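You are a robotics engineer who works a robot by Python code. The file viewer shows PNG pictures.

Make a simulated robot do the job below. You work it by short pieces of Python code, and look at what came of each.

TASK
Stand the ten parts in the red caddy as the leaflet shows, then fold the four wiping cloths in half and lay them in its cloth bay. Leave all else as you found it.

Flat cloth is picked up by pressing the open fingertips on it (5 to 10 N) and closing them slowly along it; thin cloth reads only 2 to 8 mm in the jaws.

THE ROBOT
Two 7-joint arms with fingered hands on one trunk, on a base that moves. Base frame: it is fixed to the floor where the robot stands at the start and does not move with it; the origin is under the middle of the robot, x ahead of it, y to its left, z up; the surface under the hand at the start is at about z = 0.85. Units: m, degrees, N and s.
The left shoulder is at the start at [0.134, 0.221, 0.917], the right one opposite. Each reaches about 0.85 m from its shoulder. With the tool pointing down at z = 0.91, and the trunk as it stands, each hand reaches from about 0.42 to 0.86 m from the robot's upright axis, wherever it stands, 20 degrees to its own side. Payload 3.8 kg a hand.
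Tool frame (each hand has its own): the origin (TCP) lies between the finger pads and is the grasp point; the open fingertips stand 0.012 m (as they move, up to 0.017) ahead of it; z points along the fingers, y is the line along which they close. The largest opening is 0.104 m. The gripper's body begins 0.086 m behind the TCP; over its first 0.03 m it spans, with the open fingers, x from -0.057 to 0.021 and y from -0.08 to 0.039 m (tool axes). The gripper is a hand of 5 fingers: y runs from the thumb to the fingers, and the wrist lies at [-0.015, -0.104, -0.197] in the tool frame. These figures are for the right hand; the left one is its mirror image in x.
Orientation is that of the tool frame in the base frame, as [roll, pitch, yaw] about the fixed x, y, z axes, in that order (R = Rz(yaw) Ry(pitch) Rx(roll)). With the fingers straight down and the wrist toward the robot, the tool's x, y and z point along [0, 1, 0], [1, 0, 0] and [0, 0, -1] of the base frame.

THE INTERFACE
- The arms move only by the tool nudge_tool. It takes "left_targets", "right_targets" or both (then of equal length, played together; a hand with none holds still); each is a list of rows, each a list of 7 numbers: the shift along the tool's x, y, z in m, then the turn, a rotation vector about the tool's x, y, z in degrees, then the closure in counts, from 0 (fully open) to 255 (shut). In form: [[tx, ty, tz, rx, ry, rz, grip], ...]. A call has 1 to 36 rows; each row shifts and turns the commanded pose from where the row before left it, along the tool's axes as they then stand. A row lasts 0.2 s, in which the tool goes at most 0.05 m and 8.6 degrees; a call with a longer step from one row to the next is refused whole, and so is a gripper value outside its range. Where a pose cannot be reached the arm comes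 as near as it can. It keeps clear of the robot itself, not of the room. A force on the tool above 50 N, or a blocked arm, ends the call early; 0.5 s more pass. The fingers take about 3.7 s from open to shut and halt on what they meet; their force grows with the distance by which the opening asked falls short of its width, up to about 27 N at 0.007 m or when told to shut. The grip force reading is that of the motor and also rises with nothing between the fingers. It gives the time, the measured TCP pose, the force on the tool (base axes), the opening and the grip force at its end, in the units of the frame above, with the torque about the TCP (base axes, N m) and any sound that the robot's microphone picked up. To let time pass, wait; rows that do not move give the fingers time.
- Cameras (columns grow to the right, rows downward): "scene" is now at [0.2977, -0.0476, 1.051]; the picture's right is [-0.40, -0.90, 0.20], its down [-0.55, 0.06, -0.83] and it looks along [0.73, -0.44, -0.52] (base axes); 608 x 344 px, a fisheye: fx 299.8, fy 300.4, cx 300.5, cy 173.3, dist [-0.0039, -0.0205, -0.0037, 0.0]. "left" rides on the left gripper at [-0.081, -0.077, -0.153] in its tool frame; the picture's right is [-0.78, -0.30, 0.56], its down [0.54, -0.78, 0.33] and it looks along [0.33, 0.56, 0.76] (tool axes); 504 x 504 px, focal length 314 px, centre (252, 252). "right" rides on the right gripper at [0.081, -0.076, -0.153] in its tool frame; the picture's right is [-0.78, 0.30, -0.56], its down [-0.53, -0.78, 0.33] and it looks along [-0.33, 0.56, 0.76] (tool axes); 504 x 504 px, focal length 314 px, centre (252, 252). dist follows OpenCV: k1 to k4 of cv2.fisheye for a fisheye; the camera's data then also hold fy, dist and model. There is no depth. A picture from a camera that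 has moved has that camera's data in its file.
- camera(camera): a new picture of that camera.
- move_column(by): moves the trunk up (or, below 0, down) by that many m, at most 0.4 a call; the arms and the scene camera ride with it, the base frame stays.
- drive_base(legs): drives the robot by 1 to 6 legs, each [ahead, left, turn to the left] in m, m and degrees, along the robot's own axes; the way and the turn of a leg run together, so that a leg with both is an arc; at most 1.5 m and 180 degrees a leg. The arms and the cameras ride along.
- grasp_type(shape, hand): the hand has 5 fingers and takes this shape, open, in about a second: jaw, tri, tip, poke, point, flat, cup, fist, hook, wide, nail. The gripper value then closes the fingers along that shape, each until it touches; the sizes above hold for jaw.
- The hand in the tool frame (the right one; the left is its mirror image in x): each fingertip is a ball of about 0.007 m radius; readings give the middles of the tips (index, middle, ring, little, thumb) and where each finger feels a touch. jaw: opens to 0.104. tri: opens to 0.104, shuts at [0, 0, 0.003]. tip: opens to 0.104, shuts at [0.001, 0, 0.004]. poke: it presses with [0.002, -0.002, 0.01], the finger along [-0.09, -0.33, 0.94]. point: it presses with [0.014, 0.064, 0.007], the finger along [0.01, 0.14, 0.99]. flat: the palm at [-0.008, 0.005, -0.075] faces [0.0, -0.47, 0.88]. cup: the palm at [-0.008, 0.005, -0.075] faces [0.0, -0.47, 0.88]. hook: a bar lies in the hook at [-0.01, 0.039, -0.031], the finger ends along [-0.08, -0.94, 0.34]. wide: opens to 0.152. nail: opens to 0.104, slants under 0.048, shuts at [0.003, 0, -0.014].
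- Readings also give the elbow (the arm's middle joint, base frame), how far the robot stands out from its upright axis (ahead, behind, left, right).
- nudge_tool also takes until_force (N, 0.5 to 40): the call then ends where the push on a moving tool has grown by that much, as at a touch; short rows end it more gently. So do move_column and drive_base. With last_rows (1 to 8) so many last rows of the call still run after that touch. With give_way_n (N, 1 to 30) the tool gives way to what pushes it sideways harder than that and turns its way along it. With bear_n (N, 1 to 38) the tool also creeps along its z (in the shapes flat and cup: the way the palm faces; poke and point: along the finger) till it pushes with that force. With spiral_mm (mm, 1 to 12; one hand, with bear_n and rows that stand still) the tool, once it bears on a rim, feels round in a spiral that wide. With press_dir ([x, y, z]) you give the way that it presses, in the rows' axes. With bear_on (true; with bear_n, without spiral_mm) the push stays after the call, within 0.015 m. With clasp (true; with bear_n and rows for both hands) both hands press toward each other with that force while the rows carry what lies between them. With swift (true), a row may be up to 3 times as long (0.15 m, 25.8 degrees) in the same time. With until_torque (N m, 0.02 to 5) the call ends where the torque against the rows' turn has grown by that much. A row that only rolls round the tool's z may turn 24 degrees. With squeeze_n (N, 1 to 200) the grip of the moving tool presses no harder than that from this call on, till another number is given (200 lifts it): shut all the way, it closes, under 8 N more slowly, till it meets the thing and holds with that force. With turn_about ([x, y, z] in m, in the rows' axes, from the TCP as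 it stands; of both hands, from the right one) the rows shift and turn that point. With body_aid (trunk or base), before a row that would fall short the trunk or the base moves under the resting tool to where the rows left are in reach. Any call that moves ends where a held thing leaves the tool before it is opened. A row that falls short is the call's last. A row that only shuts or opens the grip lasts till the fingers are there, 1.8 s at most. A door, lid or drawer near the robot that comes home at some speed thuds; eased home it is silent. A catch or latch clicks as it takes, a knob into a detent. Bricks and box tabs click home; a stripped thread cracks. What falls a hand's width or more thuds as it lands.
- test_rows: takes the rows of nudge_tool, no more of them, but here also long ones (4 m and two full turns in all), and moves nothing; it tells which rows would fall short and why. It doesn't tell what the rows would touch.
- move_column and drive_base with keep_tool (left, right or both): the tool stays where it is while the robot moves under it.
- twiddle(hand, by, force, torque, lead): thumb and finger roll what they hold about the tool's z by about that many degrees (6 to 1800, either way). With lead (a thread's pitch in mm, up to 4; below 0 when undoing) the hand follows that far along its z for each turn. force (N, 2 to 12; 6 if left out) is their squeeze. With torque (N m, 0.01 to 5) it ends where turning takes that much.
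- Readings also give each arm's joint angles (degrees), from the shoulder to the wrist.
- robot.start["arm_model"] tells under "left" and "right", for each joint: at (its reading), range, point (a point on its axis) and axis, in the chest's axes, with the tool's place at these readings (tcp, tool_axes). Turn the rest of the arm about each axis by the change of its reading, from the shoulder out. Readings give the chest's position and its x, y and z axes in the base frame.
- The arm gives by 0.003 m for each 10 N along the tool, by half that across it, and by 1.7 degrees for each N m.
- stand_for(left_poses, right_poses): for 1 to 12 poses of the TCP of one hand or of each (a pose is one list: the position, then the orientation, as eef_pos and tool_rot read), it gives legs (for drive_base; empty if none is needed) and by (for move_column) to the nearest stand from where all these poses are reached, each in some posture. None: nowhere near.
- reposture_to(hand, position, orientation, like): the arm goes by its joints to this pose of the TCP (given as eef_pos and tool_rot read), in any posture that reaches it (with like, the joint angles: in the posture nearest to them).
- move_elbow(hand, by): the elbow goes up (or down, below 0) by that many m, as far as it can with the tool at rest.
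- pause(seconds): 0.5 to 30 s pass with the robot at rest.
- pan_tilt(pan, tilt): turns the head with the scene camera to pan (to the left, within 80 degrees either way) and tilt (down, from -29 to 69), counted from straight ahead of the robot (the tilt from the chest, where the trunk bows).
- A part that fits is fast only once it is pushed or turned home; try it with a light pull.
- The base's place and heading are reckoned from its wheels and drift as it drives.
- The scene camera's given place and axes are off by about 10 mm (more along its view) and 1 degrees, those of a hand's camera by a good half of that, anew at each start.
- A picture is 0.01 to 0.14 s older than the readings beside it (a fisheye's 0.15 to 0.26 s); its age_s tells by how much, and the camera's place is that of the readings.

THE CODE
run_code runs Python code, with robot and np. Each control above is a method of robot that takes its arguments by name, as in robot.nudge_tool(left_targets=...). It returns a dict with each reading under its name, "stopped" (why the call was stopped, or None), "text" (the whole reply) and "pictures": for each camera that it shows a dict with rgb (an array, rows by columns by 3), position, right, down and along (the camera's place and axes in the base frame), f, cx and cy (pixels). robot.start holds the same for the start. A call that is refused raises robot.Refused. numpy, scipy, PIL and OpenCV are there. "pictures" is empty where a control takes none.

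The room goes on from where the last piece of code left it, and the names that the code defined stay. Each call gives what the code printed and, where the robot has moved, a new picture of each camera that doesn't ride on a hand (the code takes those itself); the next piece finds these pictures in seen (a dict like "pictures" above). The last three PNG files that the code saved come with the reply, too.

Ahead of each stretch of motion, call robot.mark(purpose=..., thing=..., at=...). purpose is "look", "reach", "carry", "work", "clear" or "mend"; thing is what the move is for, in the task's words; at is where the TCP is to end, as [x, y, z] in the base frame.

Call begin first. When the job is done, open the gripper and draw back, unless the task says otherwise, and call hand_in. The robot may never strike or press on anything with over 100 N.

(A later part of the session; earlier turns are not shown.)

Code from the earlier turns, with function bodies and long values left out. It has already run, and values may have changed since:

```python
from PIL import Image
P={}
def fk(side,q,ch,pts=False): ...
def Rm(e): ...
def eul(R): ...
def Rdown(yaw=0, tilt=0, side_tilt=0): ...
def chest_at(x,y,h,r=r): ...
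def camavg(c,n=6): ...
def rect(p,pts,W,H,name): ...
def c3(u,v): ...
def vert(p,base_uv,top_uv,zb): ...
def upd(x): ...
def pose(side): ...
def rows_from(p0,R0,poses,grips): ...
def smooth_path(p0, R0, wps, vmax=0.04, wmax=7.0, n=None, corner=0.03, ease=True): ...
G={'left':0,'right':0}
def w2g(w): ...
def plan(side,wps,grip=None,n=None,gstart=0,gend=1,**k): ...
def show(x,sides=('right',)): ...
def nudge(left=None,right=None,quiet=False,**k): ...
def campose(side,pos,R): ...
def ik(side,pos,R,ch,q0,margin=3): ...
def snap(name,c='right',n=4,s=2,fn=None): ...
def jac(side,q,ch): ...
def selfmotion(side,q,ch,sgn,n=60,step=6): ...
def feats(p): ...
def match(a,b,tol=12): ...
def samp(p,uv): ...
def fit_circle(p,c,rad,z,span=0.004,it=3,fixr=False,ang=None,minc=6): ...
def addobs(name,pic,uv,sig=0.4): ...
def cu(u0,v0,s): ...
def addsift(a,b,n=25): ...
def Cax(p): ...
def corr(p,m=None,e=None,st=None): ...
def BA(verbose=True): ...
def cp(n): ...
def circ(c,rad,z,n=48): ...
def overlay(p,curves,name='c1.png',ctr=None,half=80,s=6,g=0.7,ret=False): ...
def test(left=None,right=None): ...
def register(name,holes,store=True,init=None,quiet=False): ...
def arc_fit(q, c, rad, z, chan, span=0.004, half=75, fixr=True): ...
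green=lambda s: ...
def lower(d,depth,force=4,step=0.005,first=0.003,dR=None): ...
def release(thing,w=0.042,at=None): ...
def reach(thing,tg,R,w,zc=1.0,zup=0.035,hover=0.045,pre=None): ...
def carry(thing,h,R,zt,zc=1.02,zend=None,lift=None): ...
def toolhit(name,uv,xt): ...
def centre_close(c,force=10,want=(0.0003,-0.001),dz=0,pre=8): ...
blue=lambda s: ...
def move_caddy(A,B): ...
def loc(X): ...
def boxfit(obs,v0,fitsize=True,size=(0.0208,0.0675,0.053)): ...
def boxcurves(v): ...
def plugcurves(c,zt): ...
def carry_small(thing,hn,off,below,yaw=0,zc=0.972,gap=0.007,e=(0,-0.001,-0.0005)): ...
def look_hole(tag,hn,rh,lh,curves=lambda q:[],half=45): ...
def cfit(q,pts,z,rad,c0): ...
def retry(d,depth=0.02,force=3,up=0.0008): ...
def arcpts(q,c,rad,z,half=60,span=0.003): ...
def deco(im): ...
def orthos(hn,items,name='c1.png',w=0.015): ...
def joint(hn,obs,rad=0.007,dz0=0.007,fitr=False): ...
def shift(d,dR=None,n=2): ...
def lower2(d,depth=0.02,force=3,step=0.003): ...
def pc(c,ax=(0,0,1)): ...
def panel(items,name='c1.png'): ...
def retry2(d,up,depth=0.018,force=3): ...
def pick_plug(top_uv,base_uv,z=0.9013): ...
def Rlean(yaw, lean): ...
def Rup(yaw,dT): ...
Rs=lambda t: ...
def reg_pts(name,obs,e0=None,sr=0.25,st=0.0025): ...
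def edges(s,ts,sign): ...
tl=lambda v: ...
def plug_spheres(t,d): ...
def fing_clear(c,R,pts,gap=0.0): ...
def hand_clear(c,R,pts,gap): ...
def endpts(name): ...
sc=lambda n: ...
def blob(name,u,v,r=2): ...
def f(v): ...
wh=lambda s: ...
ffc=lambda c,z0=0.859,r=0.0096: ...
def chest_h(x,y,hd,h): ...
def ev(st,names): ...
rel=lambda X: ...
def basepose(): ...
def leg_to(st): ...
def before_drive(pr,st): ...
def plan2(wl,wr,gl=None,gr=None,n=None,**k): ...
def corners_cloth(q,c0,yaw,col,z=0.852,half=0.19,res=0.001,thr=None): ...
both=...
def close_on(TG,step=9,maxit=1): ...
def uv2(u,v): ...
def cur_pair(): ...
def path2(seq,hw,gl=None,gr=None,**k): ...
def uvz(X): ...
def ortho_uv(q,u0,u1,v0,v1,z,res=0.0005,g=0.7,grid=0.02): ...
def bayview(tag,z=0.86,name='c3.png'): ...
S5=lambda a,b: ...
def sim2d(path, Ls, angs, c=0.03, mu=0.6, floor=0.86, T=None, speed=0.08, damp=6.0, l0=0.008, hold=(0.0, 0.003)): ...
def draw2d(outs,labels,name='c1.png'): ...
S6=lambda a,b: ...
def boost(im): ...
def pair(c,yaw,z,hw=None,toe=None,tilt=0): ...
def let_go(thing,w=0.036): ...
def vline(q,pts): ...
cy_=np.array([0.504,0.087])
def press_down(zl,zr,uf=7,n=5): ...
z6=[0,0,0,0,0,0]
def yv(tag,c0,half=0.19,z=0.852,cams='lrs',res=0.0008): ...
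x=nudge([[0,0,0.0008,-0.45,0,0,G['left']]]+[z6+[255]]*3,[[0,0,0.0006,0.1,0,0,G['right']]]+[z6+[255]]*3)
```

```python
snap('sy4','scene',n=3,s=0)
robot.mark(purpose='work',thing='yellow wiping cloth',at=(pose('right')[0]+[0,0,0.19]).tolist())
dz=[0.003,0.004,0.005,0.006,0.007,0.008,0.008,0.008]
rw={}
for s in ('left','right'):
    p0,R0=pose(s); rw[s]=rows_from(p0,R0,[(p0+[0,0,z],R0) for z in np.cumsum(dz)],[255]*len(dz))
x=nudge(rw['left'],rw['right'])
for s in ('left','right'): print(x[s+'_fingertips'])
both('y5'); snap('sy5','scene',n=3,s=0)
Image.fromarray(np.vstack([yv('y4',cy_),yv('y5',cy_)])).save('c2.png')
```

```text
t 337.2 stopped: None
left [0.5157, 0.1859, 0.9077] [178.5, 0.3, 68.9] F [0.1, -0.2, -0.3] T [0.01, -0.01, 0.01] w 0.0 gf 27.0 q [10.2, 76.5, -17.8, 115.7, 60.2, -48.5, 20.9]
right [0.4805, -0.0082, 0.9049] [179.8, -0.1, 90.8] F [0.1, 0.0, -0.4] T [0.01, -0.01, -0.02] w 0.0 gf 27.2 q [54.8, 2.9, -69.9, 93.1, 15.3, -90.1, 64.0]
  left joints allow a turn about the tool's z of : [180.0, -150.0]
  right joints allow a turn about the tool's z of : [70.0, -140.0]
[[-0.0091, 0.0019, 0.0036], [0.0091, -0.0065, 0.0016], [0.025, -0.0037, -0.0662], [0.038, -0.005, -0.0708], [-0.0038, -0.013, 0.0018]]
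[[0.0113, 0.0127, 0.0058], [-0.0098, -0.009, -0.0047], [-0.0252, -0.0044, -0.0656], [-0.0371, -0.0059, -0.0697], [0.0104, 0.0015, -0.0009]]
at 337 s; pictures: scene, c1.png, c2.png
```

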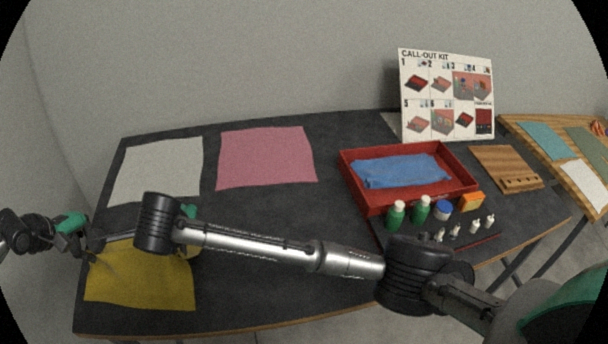

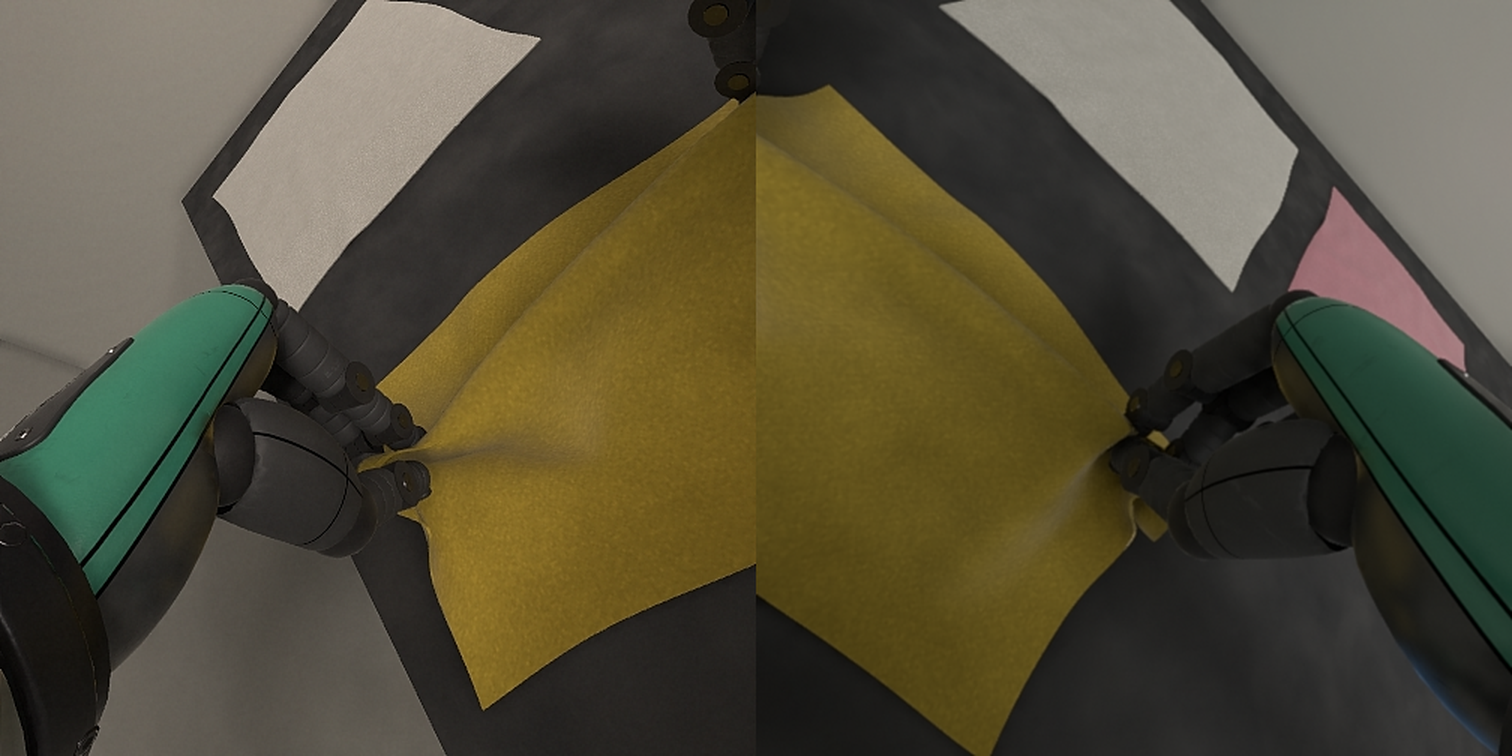

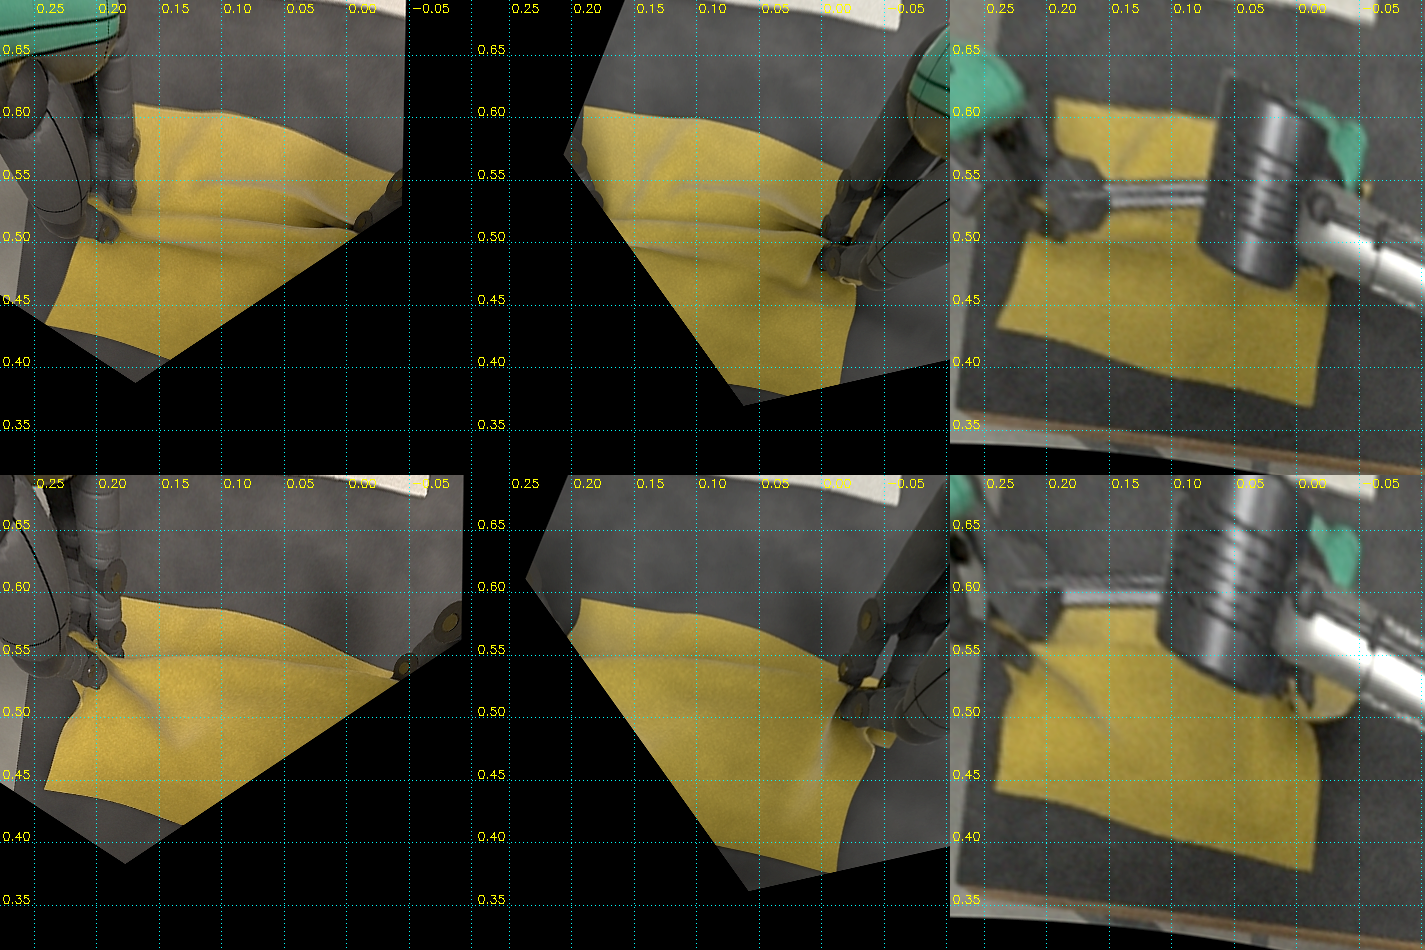

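```python
robot.mark(purpose='mend',thing='yellow wiping cloth',at=[0.48,-0.008,0.862])
g55=w2g(0.055)
x=nudge(right=[z6+[g55]]*2)
print(x['right_fingertips'],x['left_gripper_force'])
both('y6'); snap('sy6','scene',n=3,s=0)
Image.fromarray(np.vstack([yv('y5',cy_),yv('y6',cy_)])).save('c2.png')
```

```text
t 338.6 stopped: None
right [0.4806, -0.0083, 0.9046] [179.7, -0.1, 90.8] F [0.1, -0.1, -0.2] T [0.01, -0.01, -0.01] w 0.0552 gf 0.1 q [54.8, 2.9, -69.9, 93.1, 15.3, -90.1, 64.0]
  left_mean force : [0.06, -0.02, -0.43]
  right_mean force : [0.11, -0.02, -0.22]
  right joints allow a turn about the tool's z of : [70.0, -140.0]
[[0.0087, 0.0343, 0.0035], [-0.0086, 0.0362, 0.0039], [-0.0251, -0.007, -0.0561], [-0.0369, -0.0089, -0.0619], [0.0005, -0.0358, 0.0023]] 27.1
at 339 s; pictures: scene, c1.png, c2.png
```

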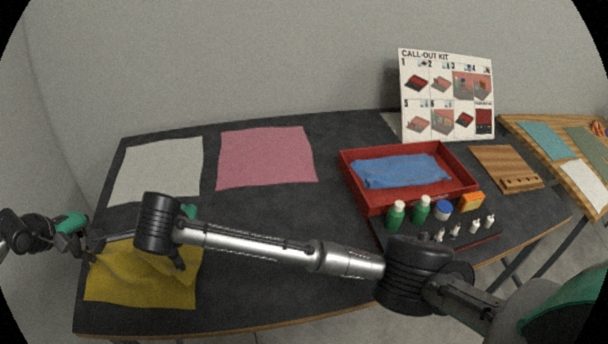

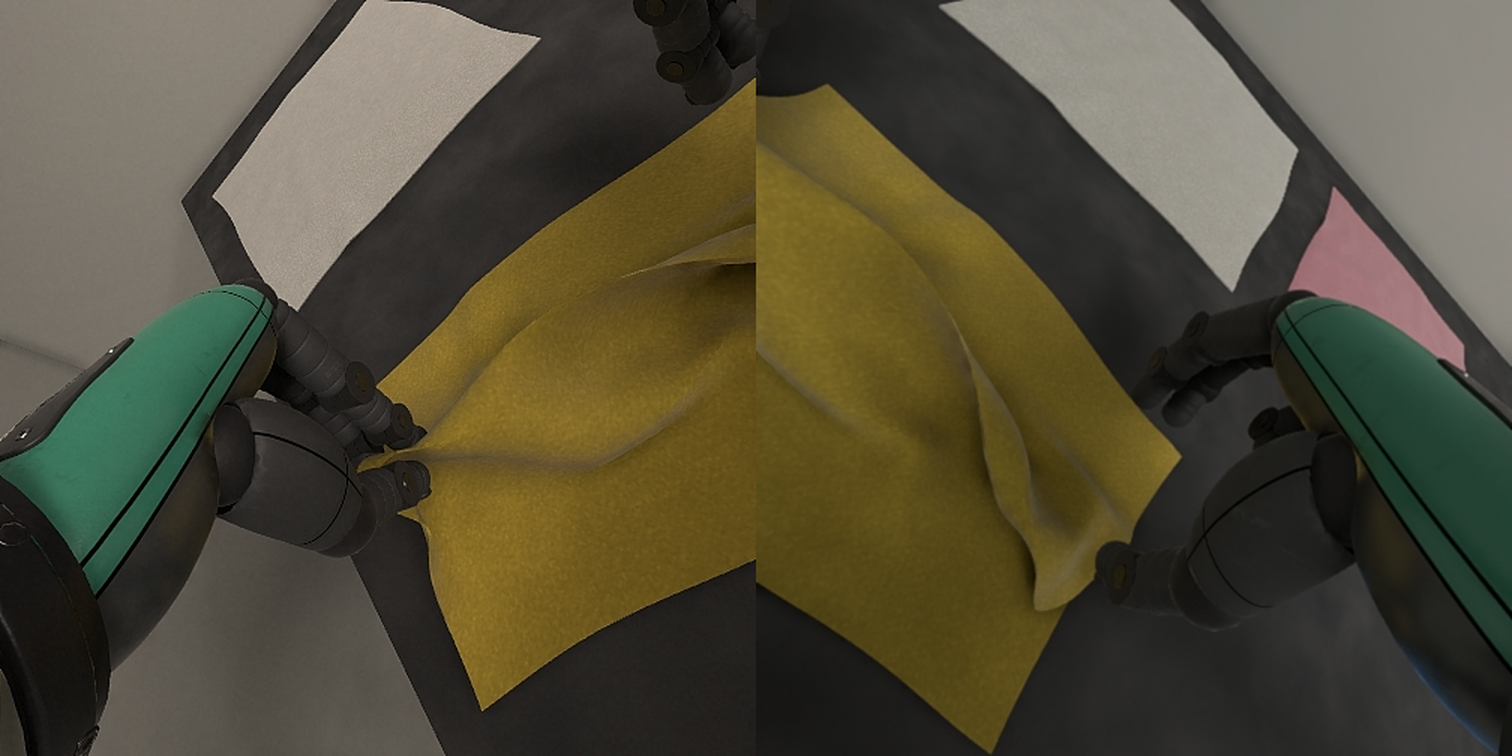

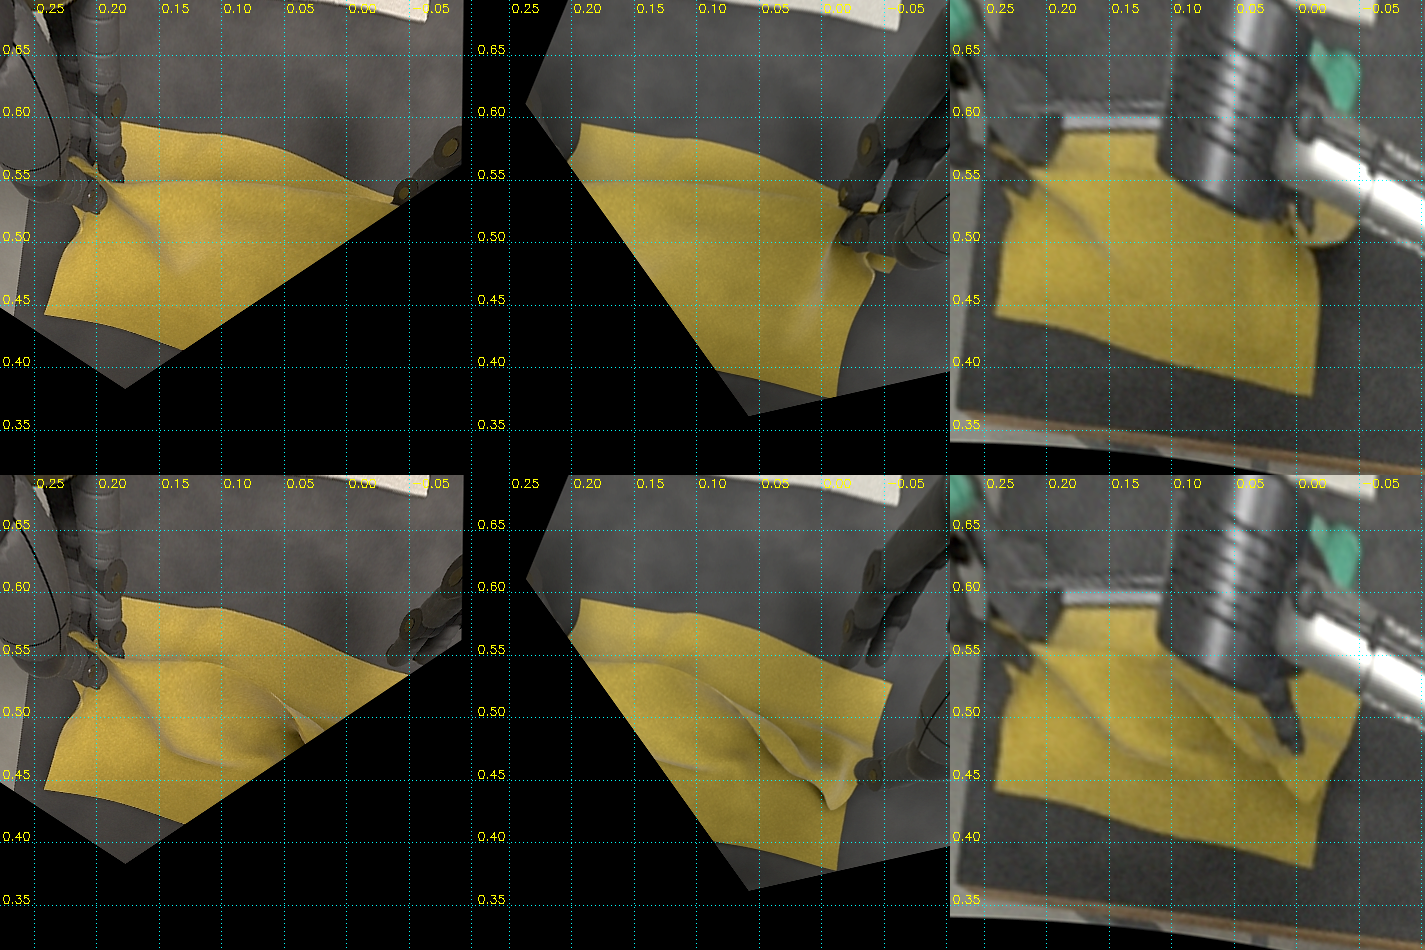

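```python
gs=w2g(0.004)
p0,R0=pose('right'); Rr=Rdown(0.8,0)
pA=np.array([0.520,-0.019,0.870])
robot.mark(purpose='mend',thing='yellow wiping cloth',at=[0.592,-0.006,0.861])
n=9
ps=[(p0+(pA-p0)*np.array([f,f,f**2]),Rr) for f in (1-np.cos(np.linspace(0,np.pi,n+1)[1:]))/2]
R=rows_from(p0,R0,ps,[gs]*n)
x=nudge(right=R)
print(x['right_fingertips'])
both('y7')
```

```text
t 340.9 stopped: None
right [0.52, -0.0193, 0.8696] [180.0, 0.4, 90.8] F [-0.1, -0.1, 0.1] T [0.01, -0.01, -0.01] w 0.0053 gf 0.0 q [55.6, 2.1, -70.4, 82.6, 15.9, -81.3, 61.5]
  right joints allow a turn about the tool's z of : [50.0, -110.0]
[[0.0086, 0.0079, 0.0041], [-0.0089, 0.008, 0.0045], [-0.0251, -0.007, -0.0561], [-0.0369, -0.0089, -0.0619], [-0.0002, -0.0102, 0.0025]]
at 341 s; pictures: scene, c1.png
```

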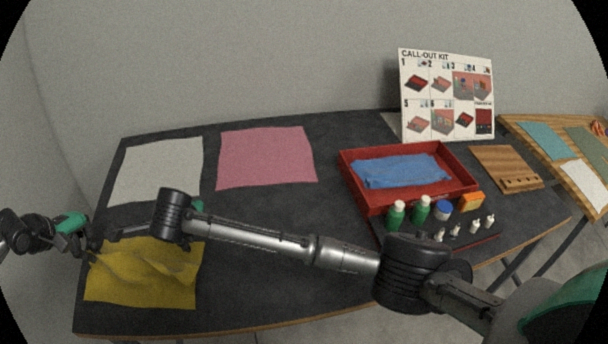

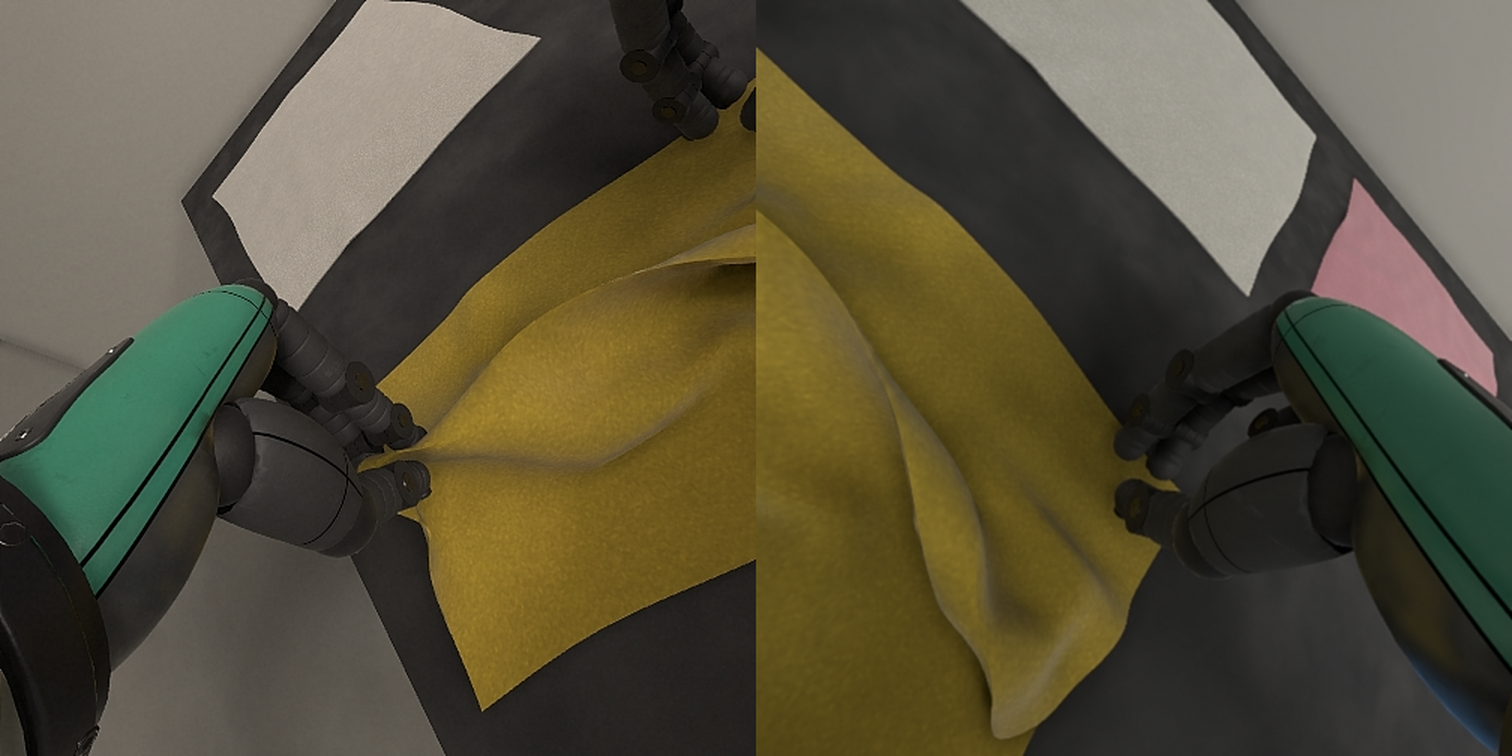

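```python
p0,R0=pose('right'); cl=pose('left')[0]
pB=np.array([0.516,-0.018,0.8605])
ps=[(p0+(pB-p0)*f,R0) for f in (0.6,0.9,1.0)]
rad=np.linalg.norm((pB-cl)[:2]); a0=np.arctan2(pB[0]-cl[0],-(pB[1]-cl[1]))
n=10
for f in (1-np.cos(np.linspace(0,np.pi,n+1)[1:]))/2:
    a=a0+np.radians(20.5)*f
    ps.append((np.array([cl[0]+rad*np.sin(a),cl[1]-rad*np.cos(a),0.8603]),Rdown(0.8+8*f,0)))
print(ps[-1][0])
R=rows_from(p0,R0,ps,[gs]*len(ps))
if test(None,R):
    x=nudge(right=R)
    both('y8'); snap('sy8','scene',n=3,s=0)
    Image.fromarray(np.vstack([yv('y6',cy_),yv('y8',cy_)])).save('c2.png')
```

```text
[ 0.5874 -0.005   0.8603]
TEST: every row is in reach
t 344.0 stopped: None
right [0.5873, -0.0049, 0.8615] [-179.9, -0.2, 98.6] F [-1.1, -0.4, 2.2] T [0.01, 0.0, -0.01] w 0.0059 gf 0.0 q [66.1, -4.1, -75.7, 60.5, 29.5, -64.0, 52.0]
  right joints allow a turn about the tool's z of : [40.0, -70.0]
at 344 s; pictures: scene, c1.png, c2.png
```

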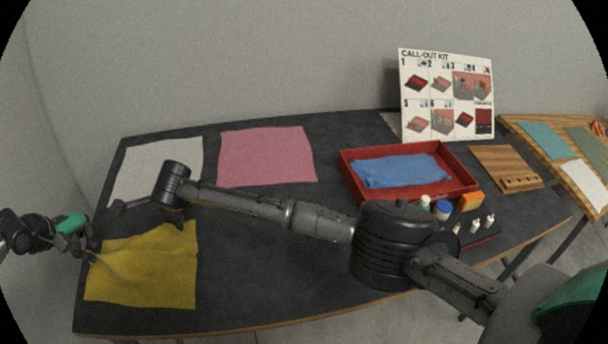

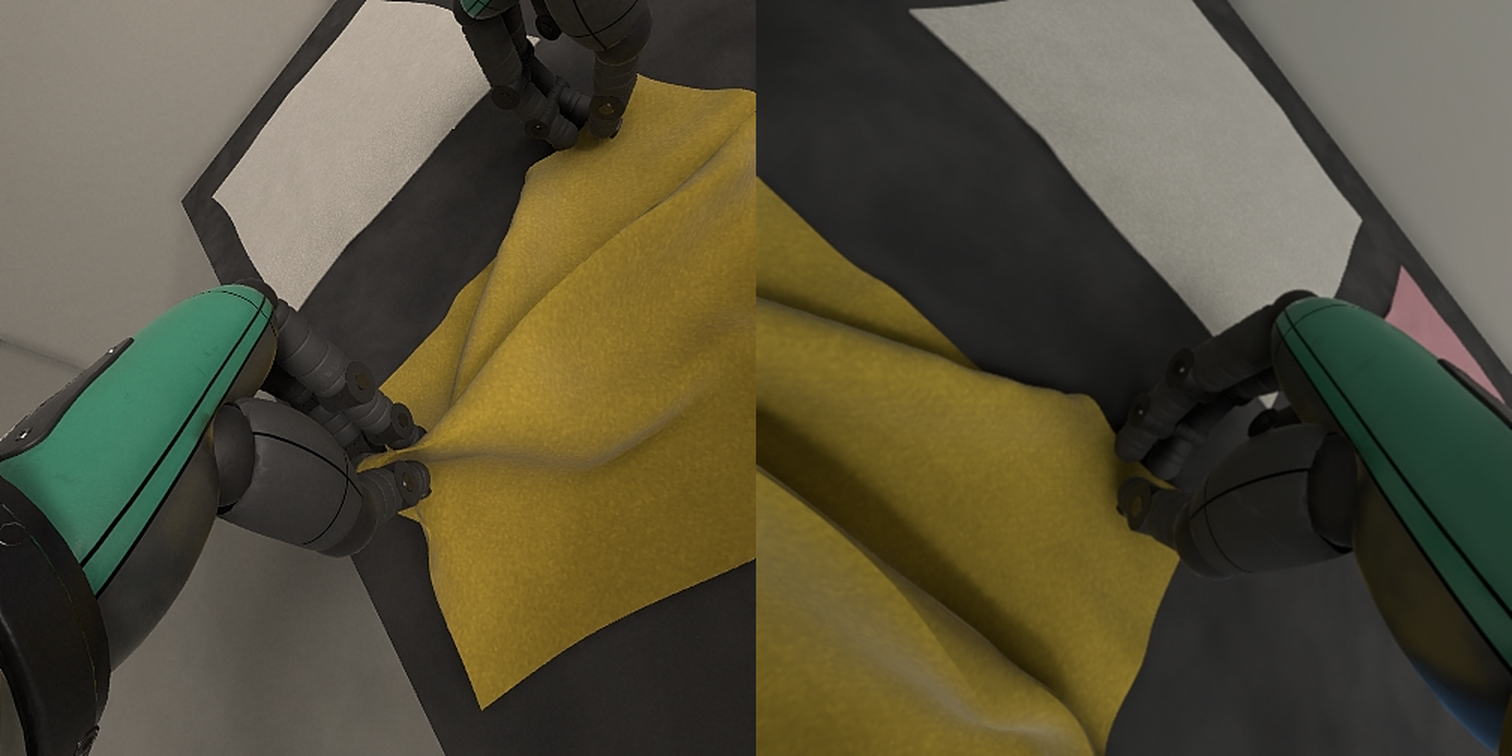

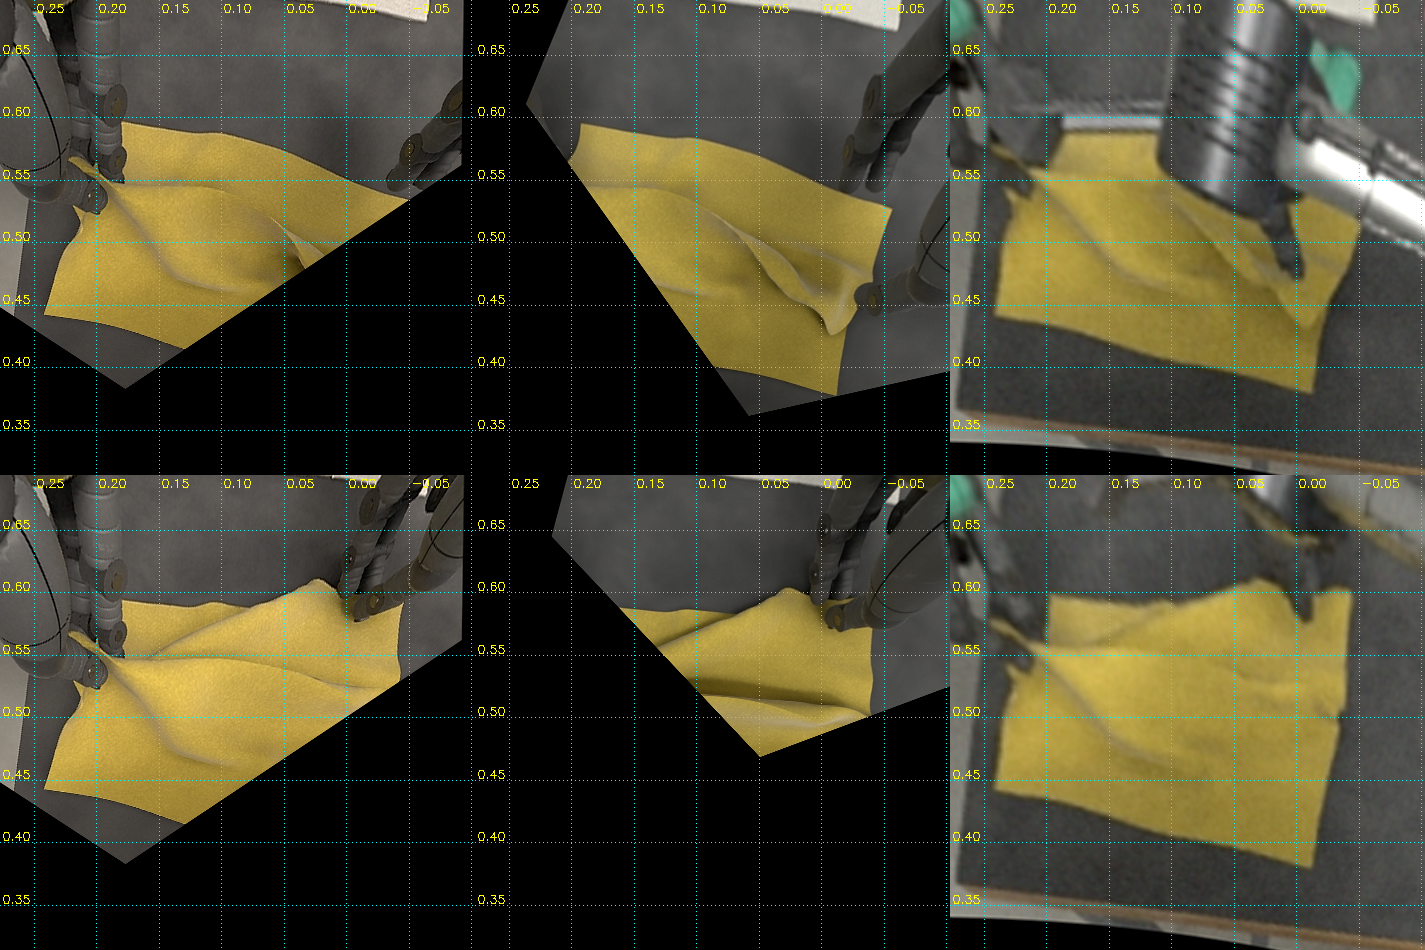

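```python
g55=w2g(0.055)
pC=np.array([0.493,-0.002,0.897]); RC=Rdown(3,0.2)
p0,R0=pose('right')
R=plan('right',[(p0+[-0.006,0,0.028],R0),(np.array([0.54,-0.005,0.90]),Rdown(6,0)),(pC,RC)],grip=g55,n=10,gstart=0.1,gend=0.4)
cam=lambda s,p,R_: p+R_@np.array([0.081 if s=='right' else -0.081,-0.076,-0.153])
print(np.linalg.norm(cam('left',*pose('left'))-cam('right',pC,RC)))
robot.mark(purpose='mend',thing='yellow wiping cloth',at=[0.493,-0.002,0.862])
if test(None,R):
    x=nudge(right=R)
    both('y9'); snap('sy9','scene',n=3,s=0)
    Image.fromarray(np.vstack([yv('y8',cy_),yv('y9',cy_)])).save('c2.png')
```

```text
0.06551053761699936
TEST: every row is in reach
t 346.7 stopped: None
right [0.4935, -0.0014, 0.8965] [179.6, -0.2, 93.4] F [0.0, 0.0, -0.2] T [0.0, -0.01, -0.02] w 0.0538 gf 0.1 q [69.4, 5.2, -84.3, 89.2, 29.3, -80.7, 73.5]
  right joints allow a turn about the tool's z of : [70.0, -130.0]
Traceback (most recent call last):
  File "code193", line 11, in <module>
    both('y9'); snap('sy9','scene',n=3,s=0)
    ~~~~^^^^^^
  File "code144", line 10, in both
    snap('l'+tag,'left',n=3,s=0); snap('r'+tag,n=3,s=0)
    ~~~~^^^^^^^^^^^^^^^^^^^^^^^^
  File "code15", line 7, in snap
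    p=camavg(c,n); x=last[0]
  File "code9", line 3, in camavg
    ps=[cam(c) for i in range(n)]
        ~~~^^^
TypeError: <lambda>() missing 2 required positional arguments: 'p' and 'R_'
at 347 s; pictures: scene
```

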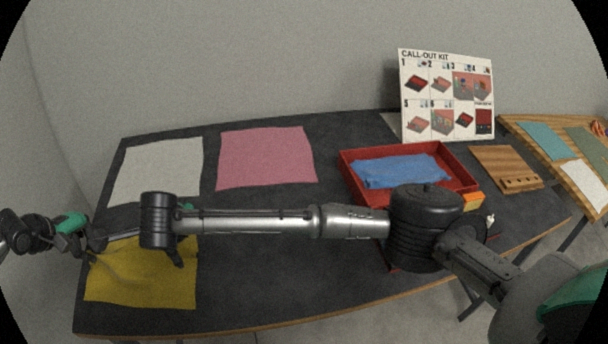

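```python
campos=cam
def cam(c): return dict(robot.camera(camera=c)['pictures'][c])
print(cam('scene').keys(), P['sy8'].keys())
both('y9'); snap('sy9','scene',n=3,s=0)
Image.fromarray(np.vstack([yv('y8',cy_),yv('y9',cy_)])).save('c2.png')
```

```text
dict_keys(['position', 'right', 'down', 'along', 'f', 'cx', 'cy', 'fy', 'dist', 'model', 'age_s', 'rgb']) dict_keys(['position', 'right', 'down', 'along', 'f', 'cx', 'cy', 'fy', 'dist', 'model', 'age_s', 'rgb', 'cam'])
at 347 s; pictures: c1.png, c2.png
```

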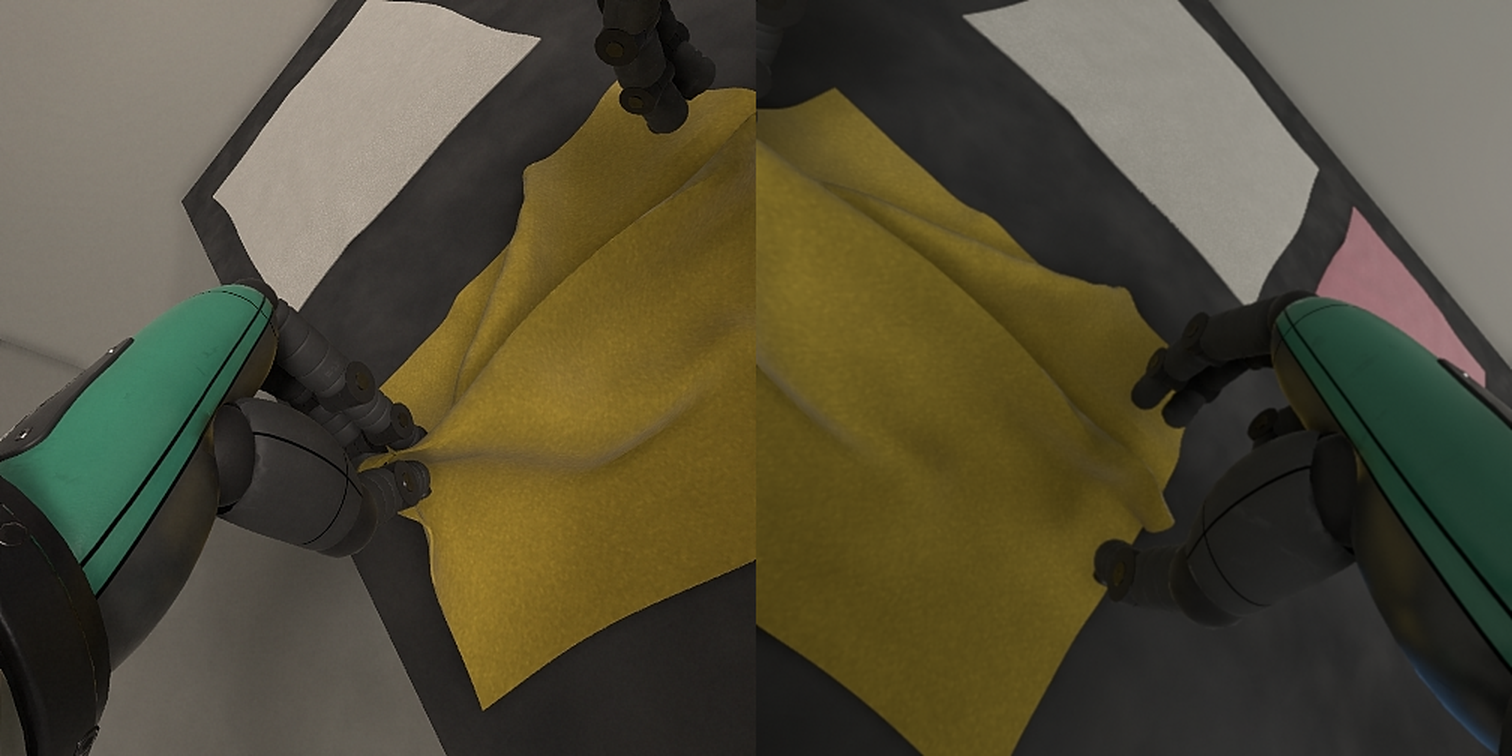

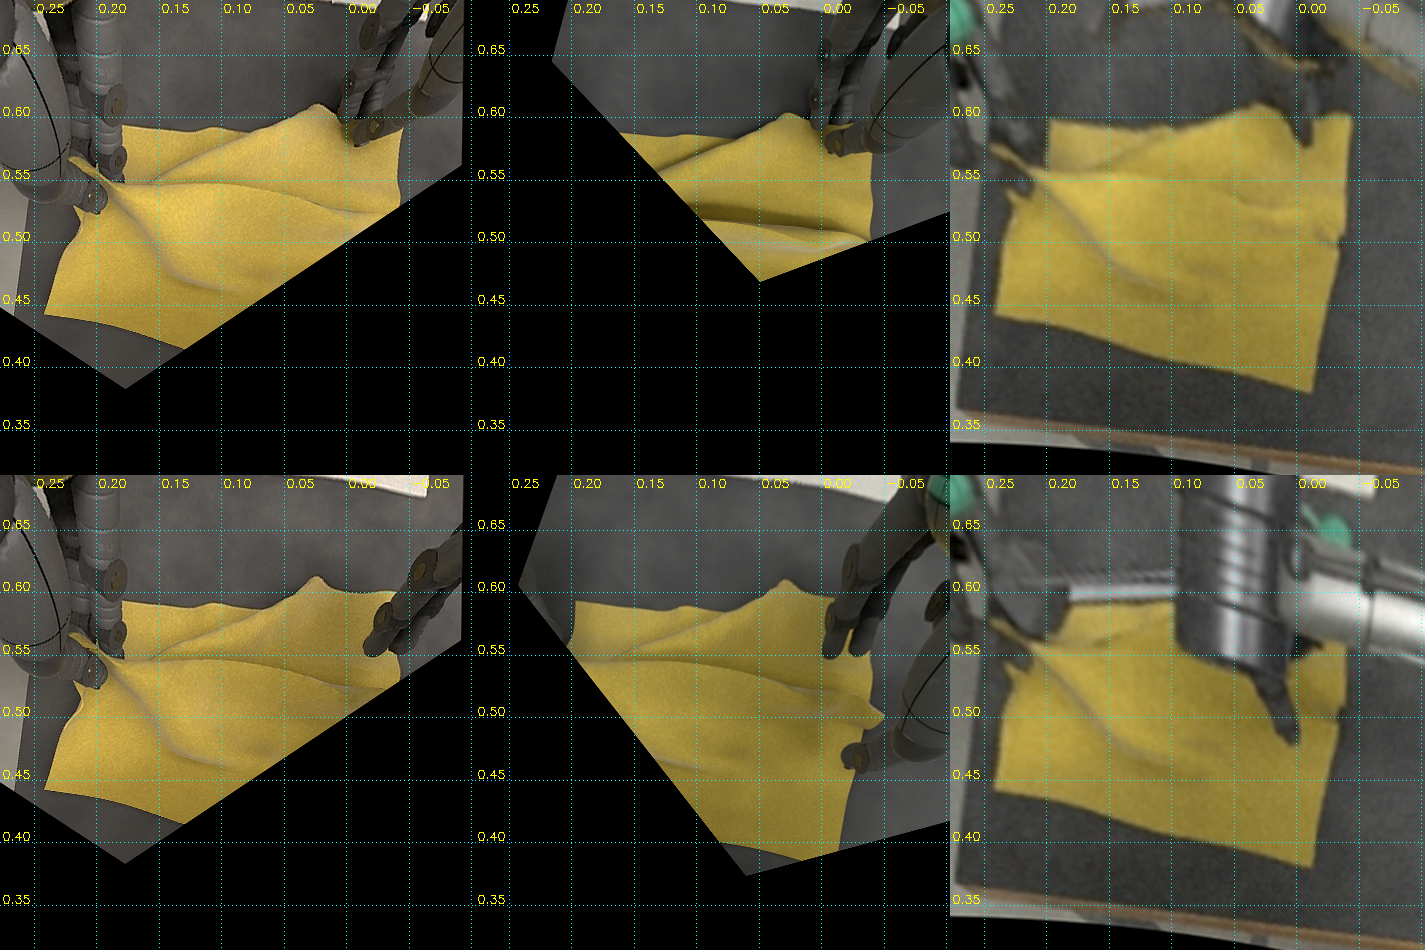

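```python
g40=w2g(0.040)
p0,R0=pose('right'); pD=np.array([0.4915,-0.001,0.8598]); RD=Rdown(0,0.3)
fr=[0.15,0.4,0.65,0.82,0.92,0.97,1.0]
ps=[(p0+(pD-p0)*f,RD if f>0.5 else Rdown(3*(1-2*f),0.3)) for f in fr]
x=nudge(right=rows_from(p0,R0,ps,[g40]*len(ps)))
print(x['right_fingertips'])
both('y10')
```

```text
t 348.6 stopped: None
right [0.4921, -0.0016, 0.8623] [179.9, 0.1, 90.0] F [0.4, -0.4, 5.9] T [0.03, 0.15, 0.0] w 0.0398 gf 0.0 q [66.2, 3.5, -86.1, 85.3, 25.8, -79.9, 76.8]
  right joints allow a turn about the tool's z of : [60.0, -120.0]
[[0.008, 0.0268, 0.003], [-0.0099, 0.0269, 0.003], [-0.0253, -0.008, -0.0554], [-0.0362, -0.0079, -0.0614], [-0.0006, -0.0267, 0.0036]]
at 349 s; pictures: scene, c1.png
```

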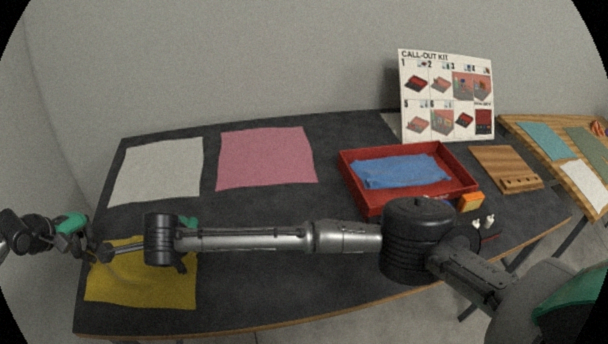

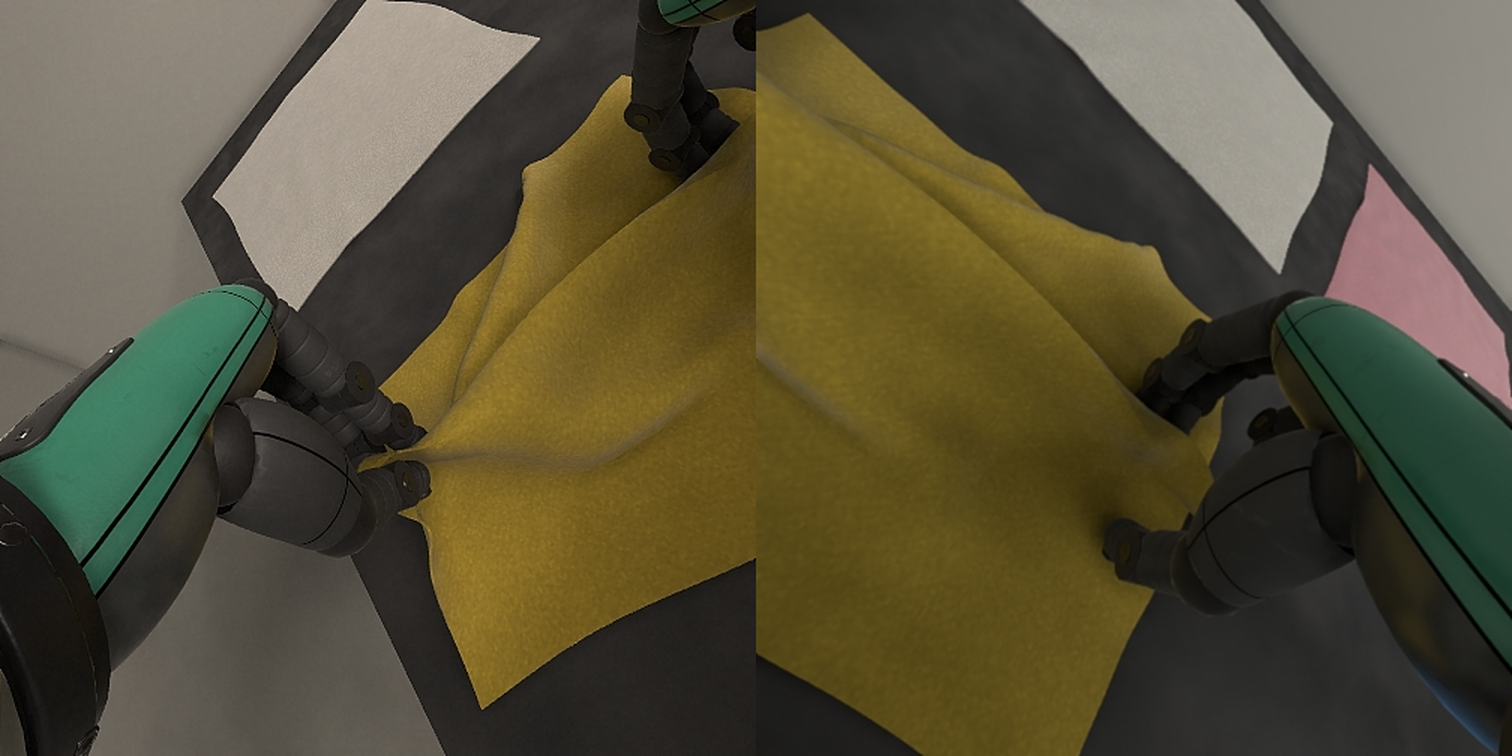

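```python
x=nudge(right=[z6+[255]]*2,squeeze_n=14)
print(x['right_fingertips'],x['left_gripper_force'])
both('y11'); snap('sy11','scene',n=3,s=0)
Image.fromarray(np.vstack([yv('y9',cy_),yv('y11',cy_)])).save('c2.png')
```

```text
t 350.9 stopped: None
right [0.4921, -0.0018, 0.8607] [179.6, 0.2, 90.0] F [2.0, 0.7, 3.5] T [-0.01, -0.06, -0.03] w 0.0098 gf 14.7 q [66.1, 3.6, -86.3, 85.5, 25.4, -79.8, 77.1]
  left_mean force : [0.13, 0.08, -0.27]
  right_mean force : [0.89, -0.18, 5.49]
  right joints allow a turn about the tool's z of : [60.0, -120.0]
[[0.0088, 0.0078, 0.0021], [-0.0087, 0.0037, 0.0019], [-0.0253, -0.0073, -0.0601], [-0.0361, -0.008, -0.0669], [0.0011, -0.0078, -0.0005]] 26.4
at 351 s; pictures: scene, c1.png, c2.png
```

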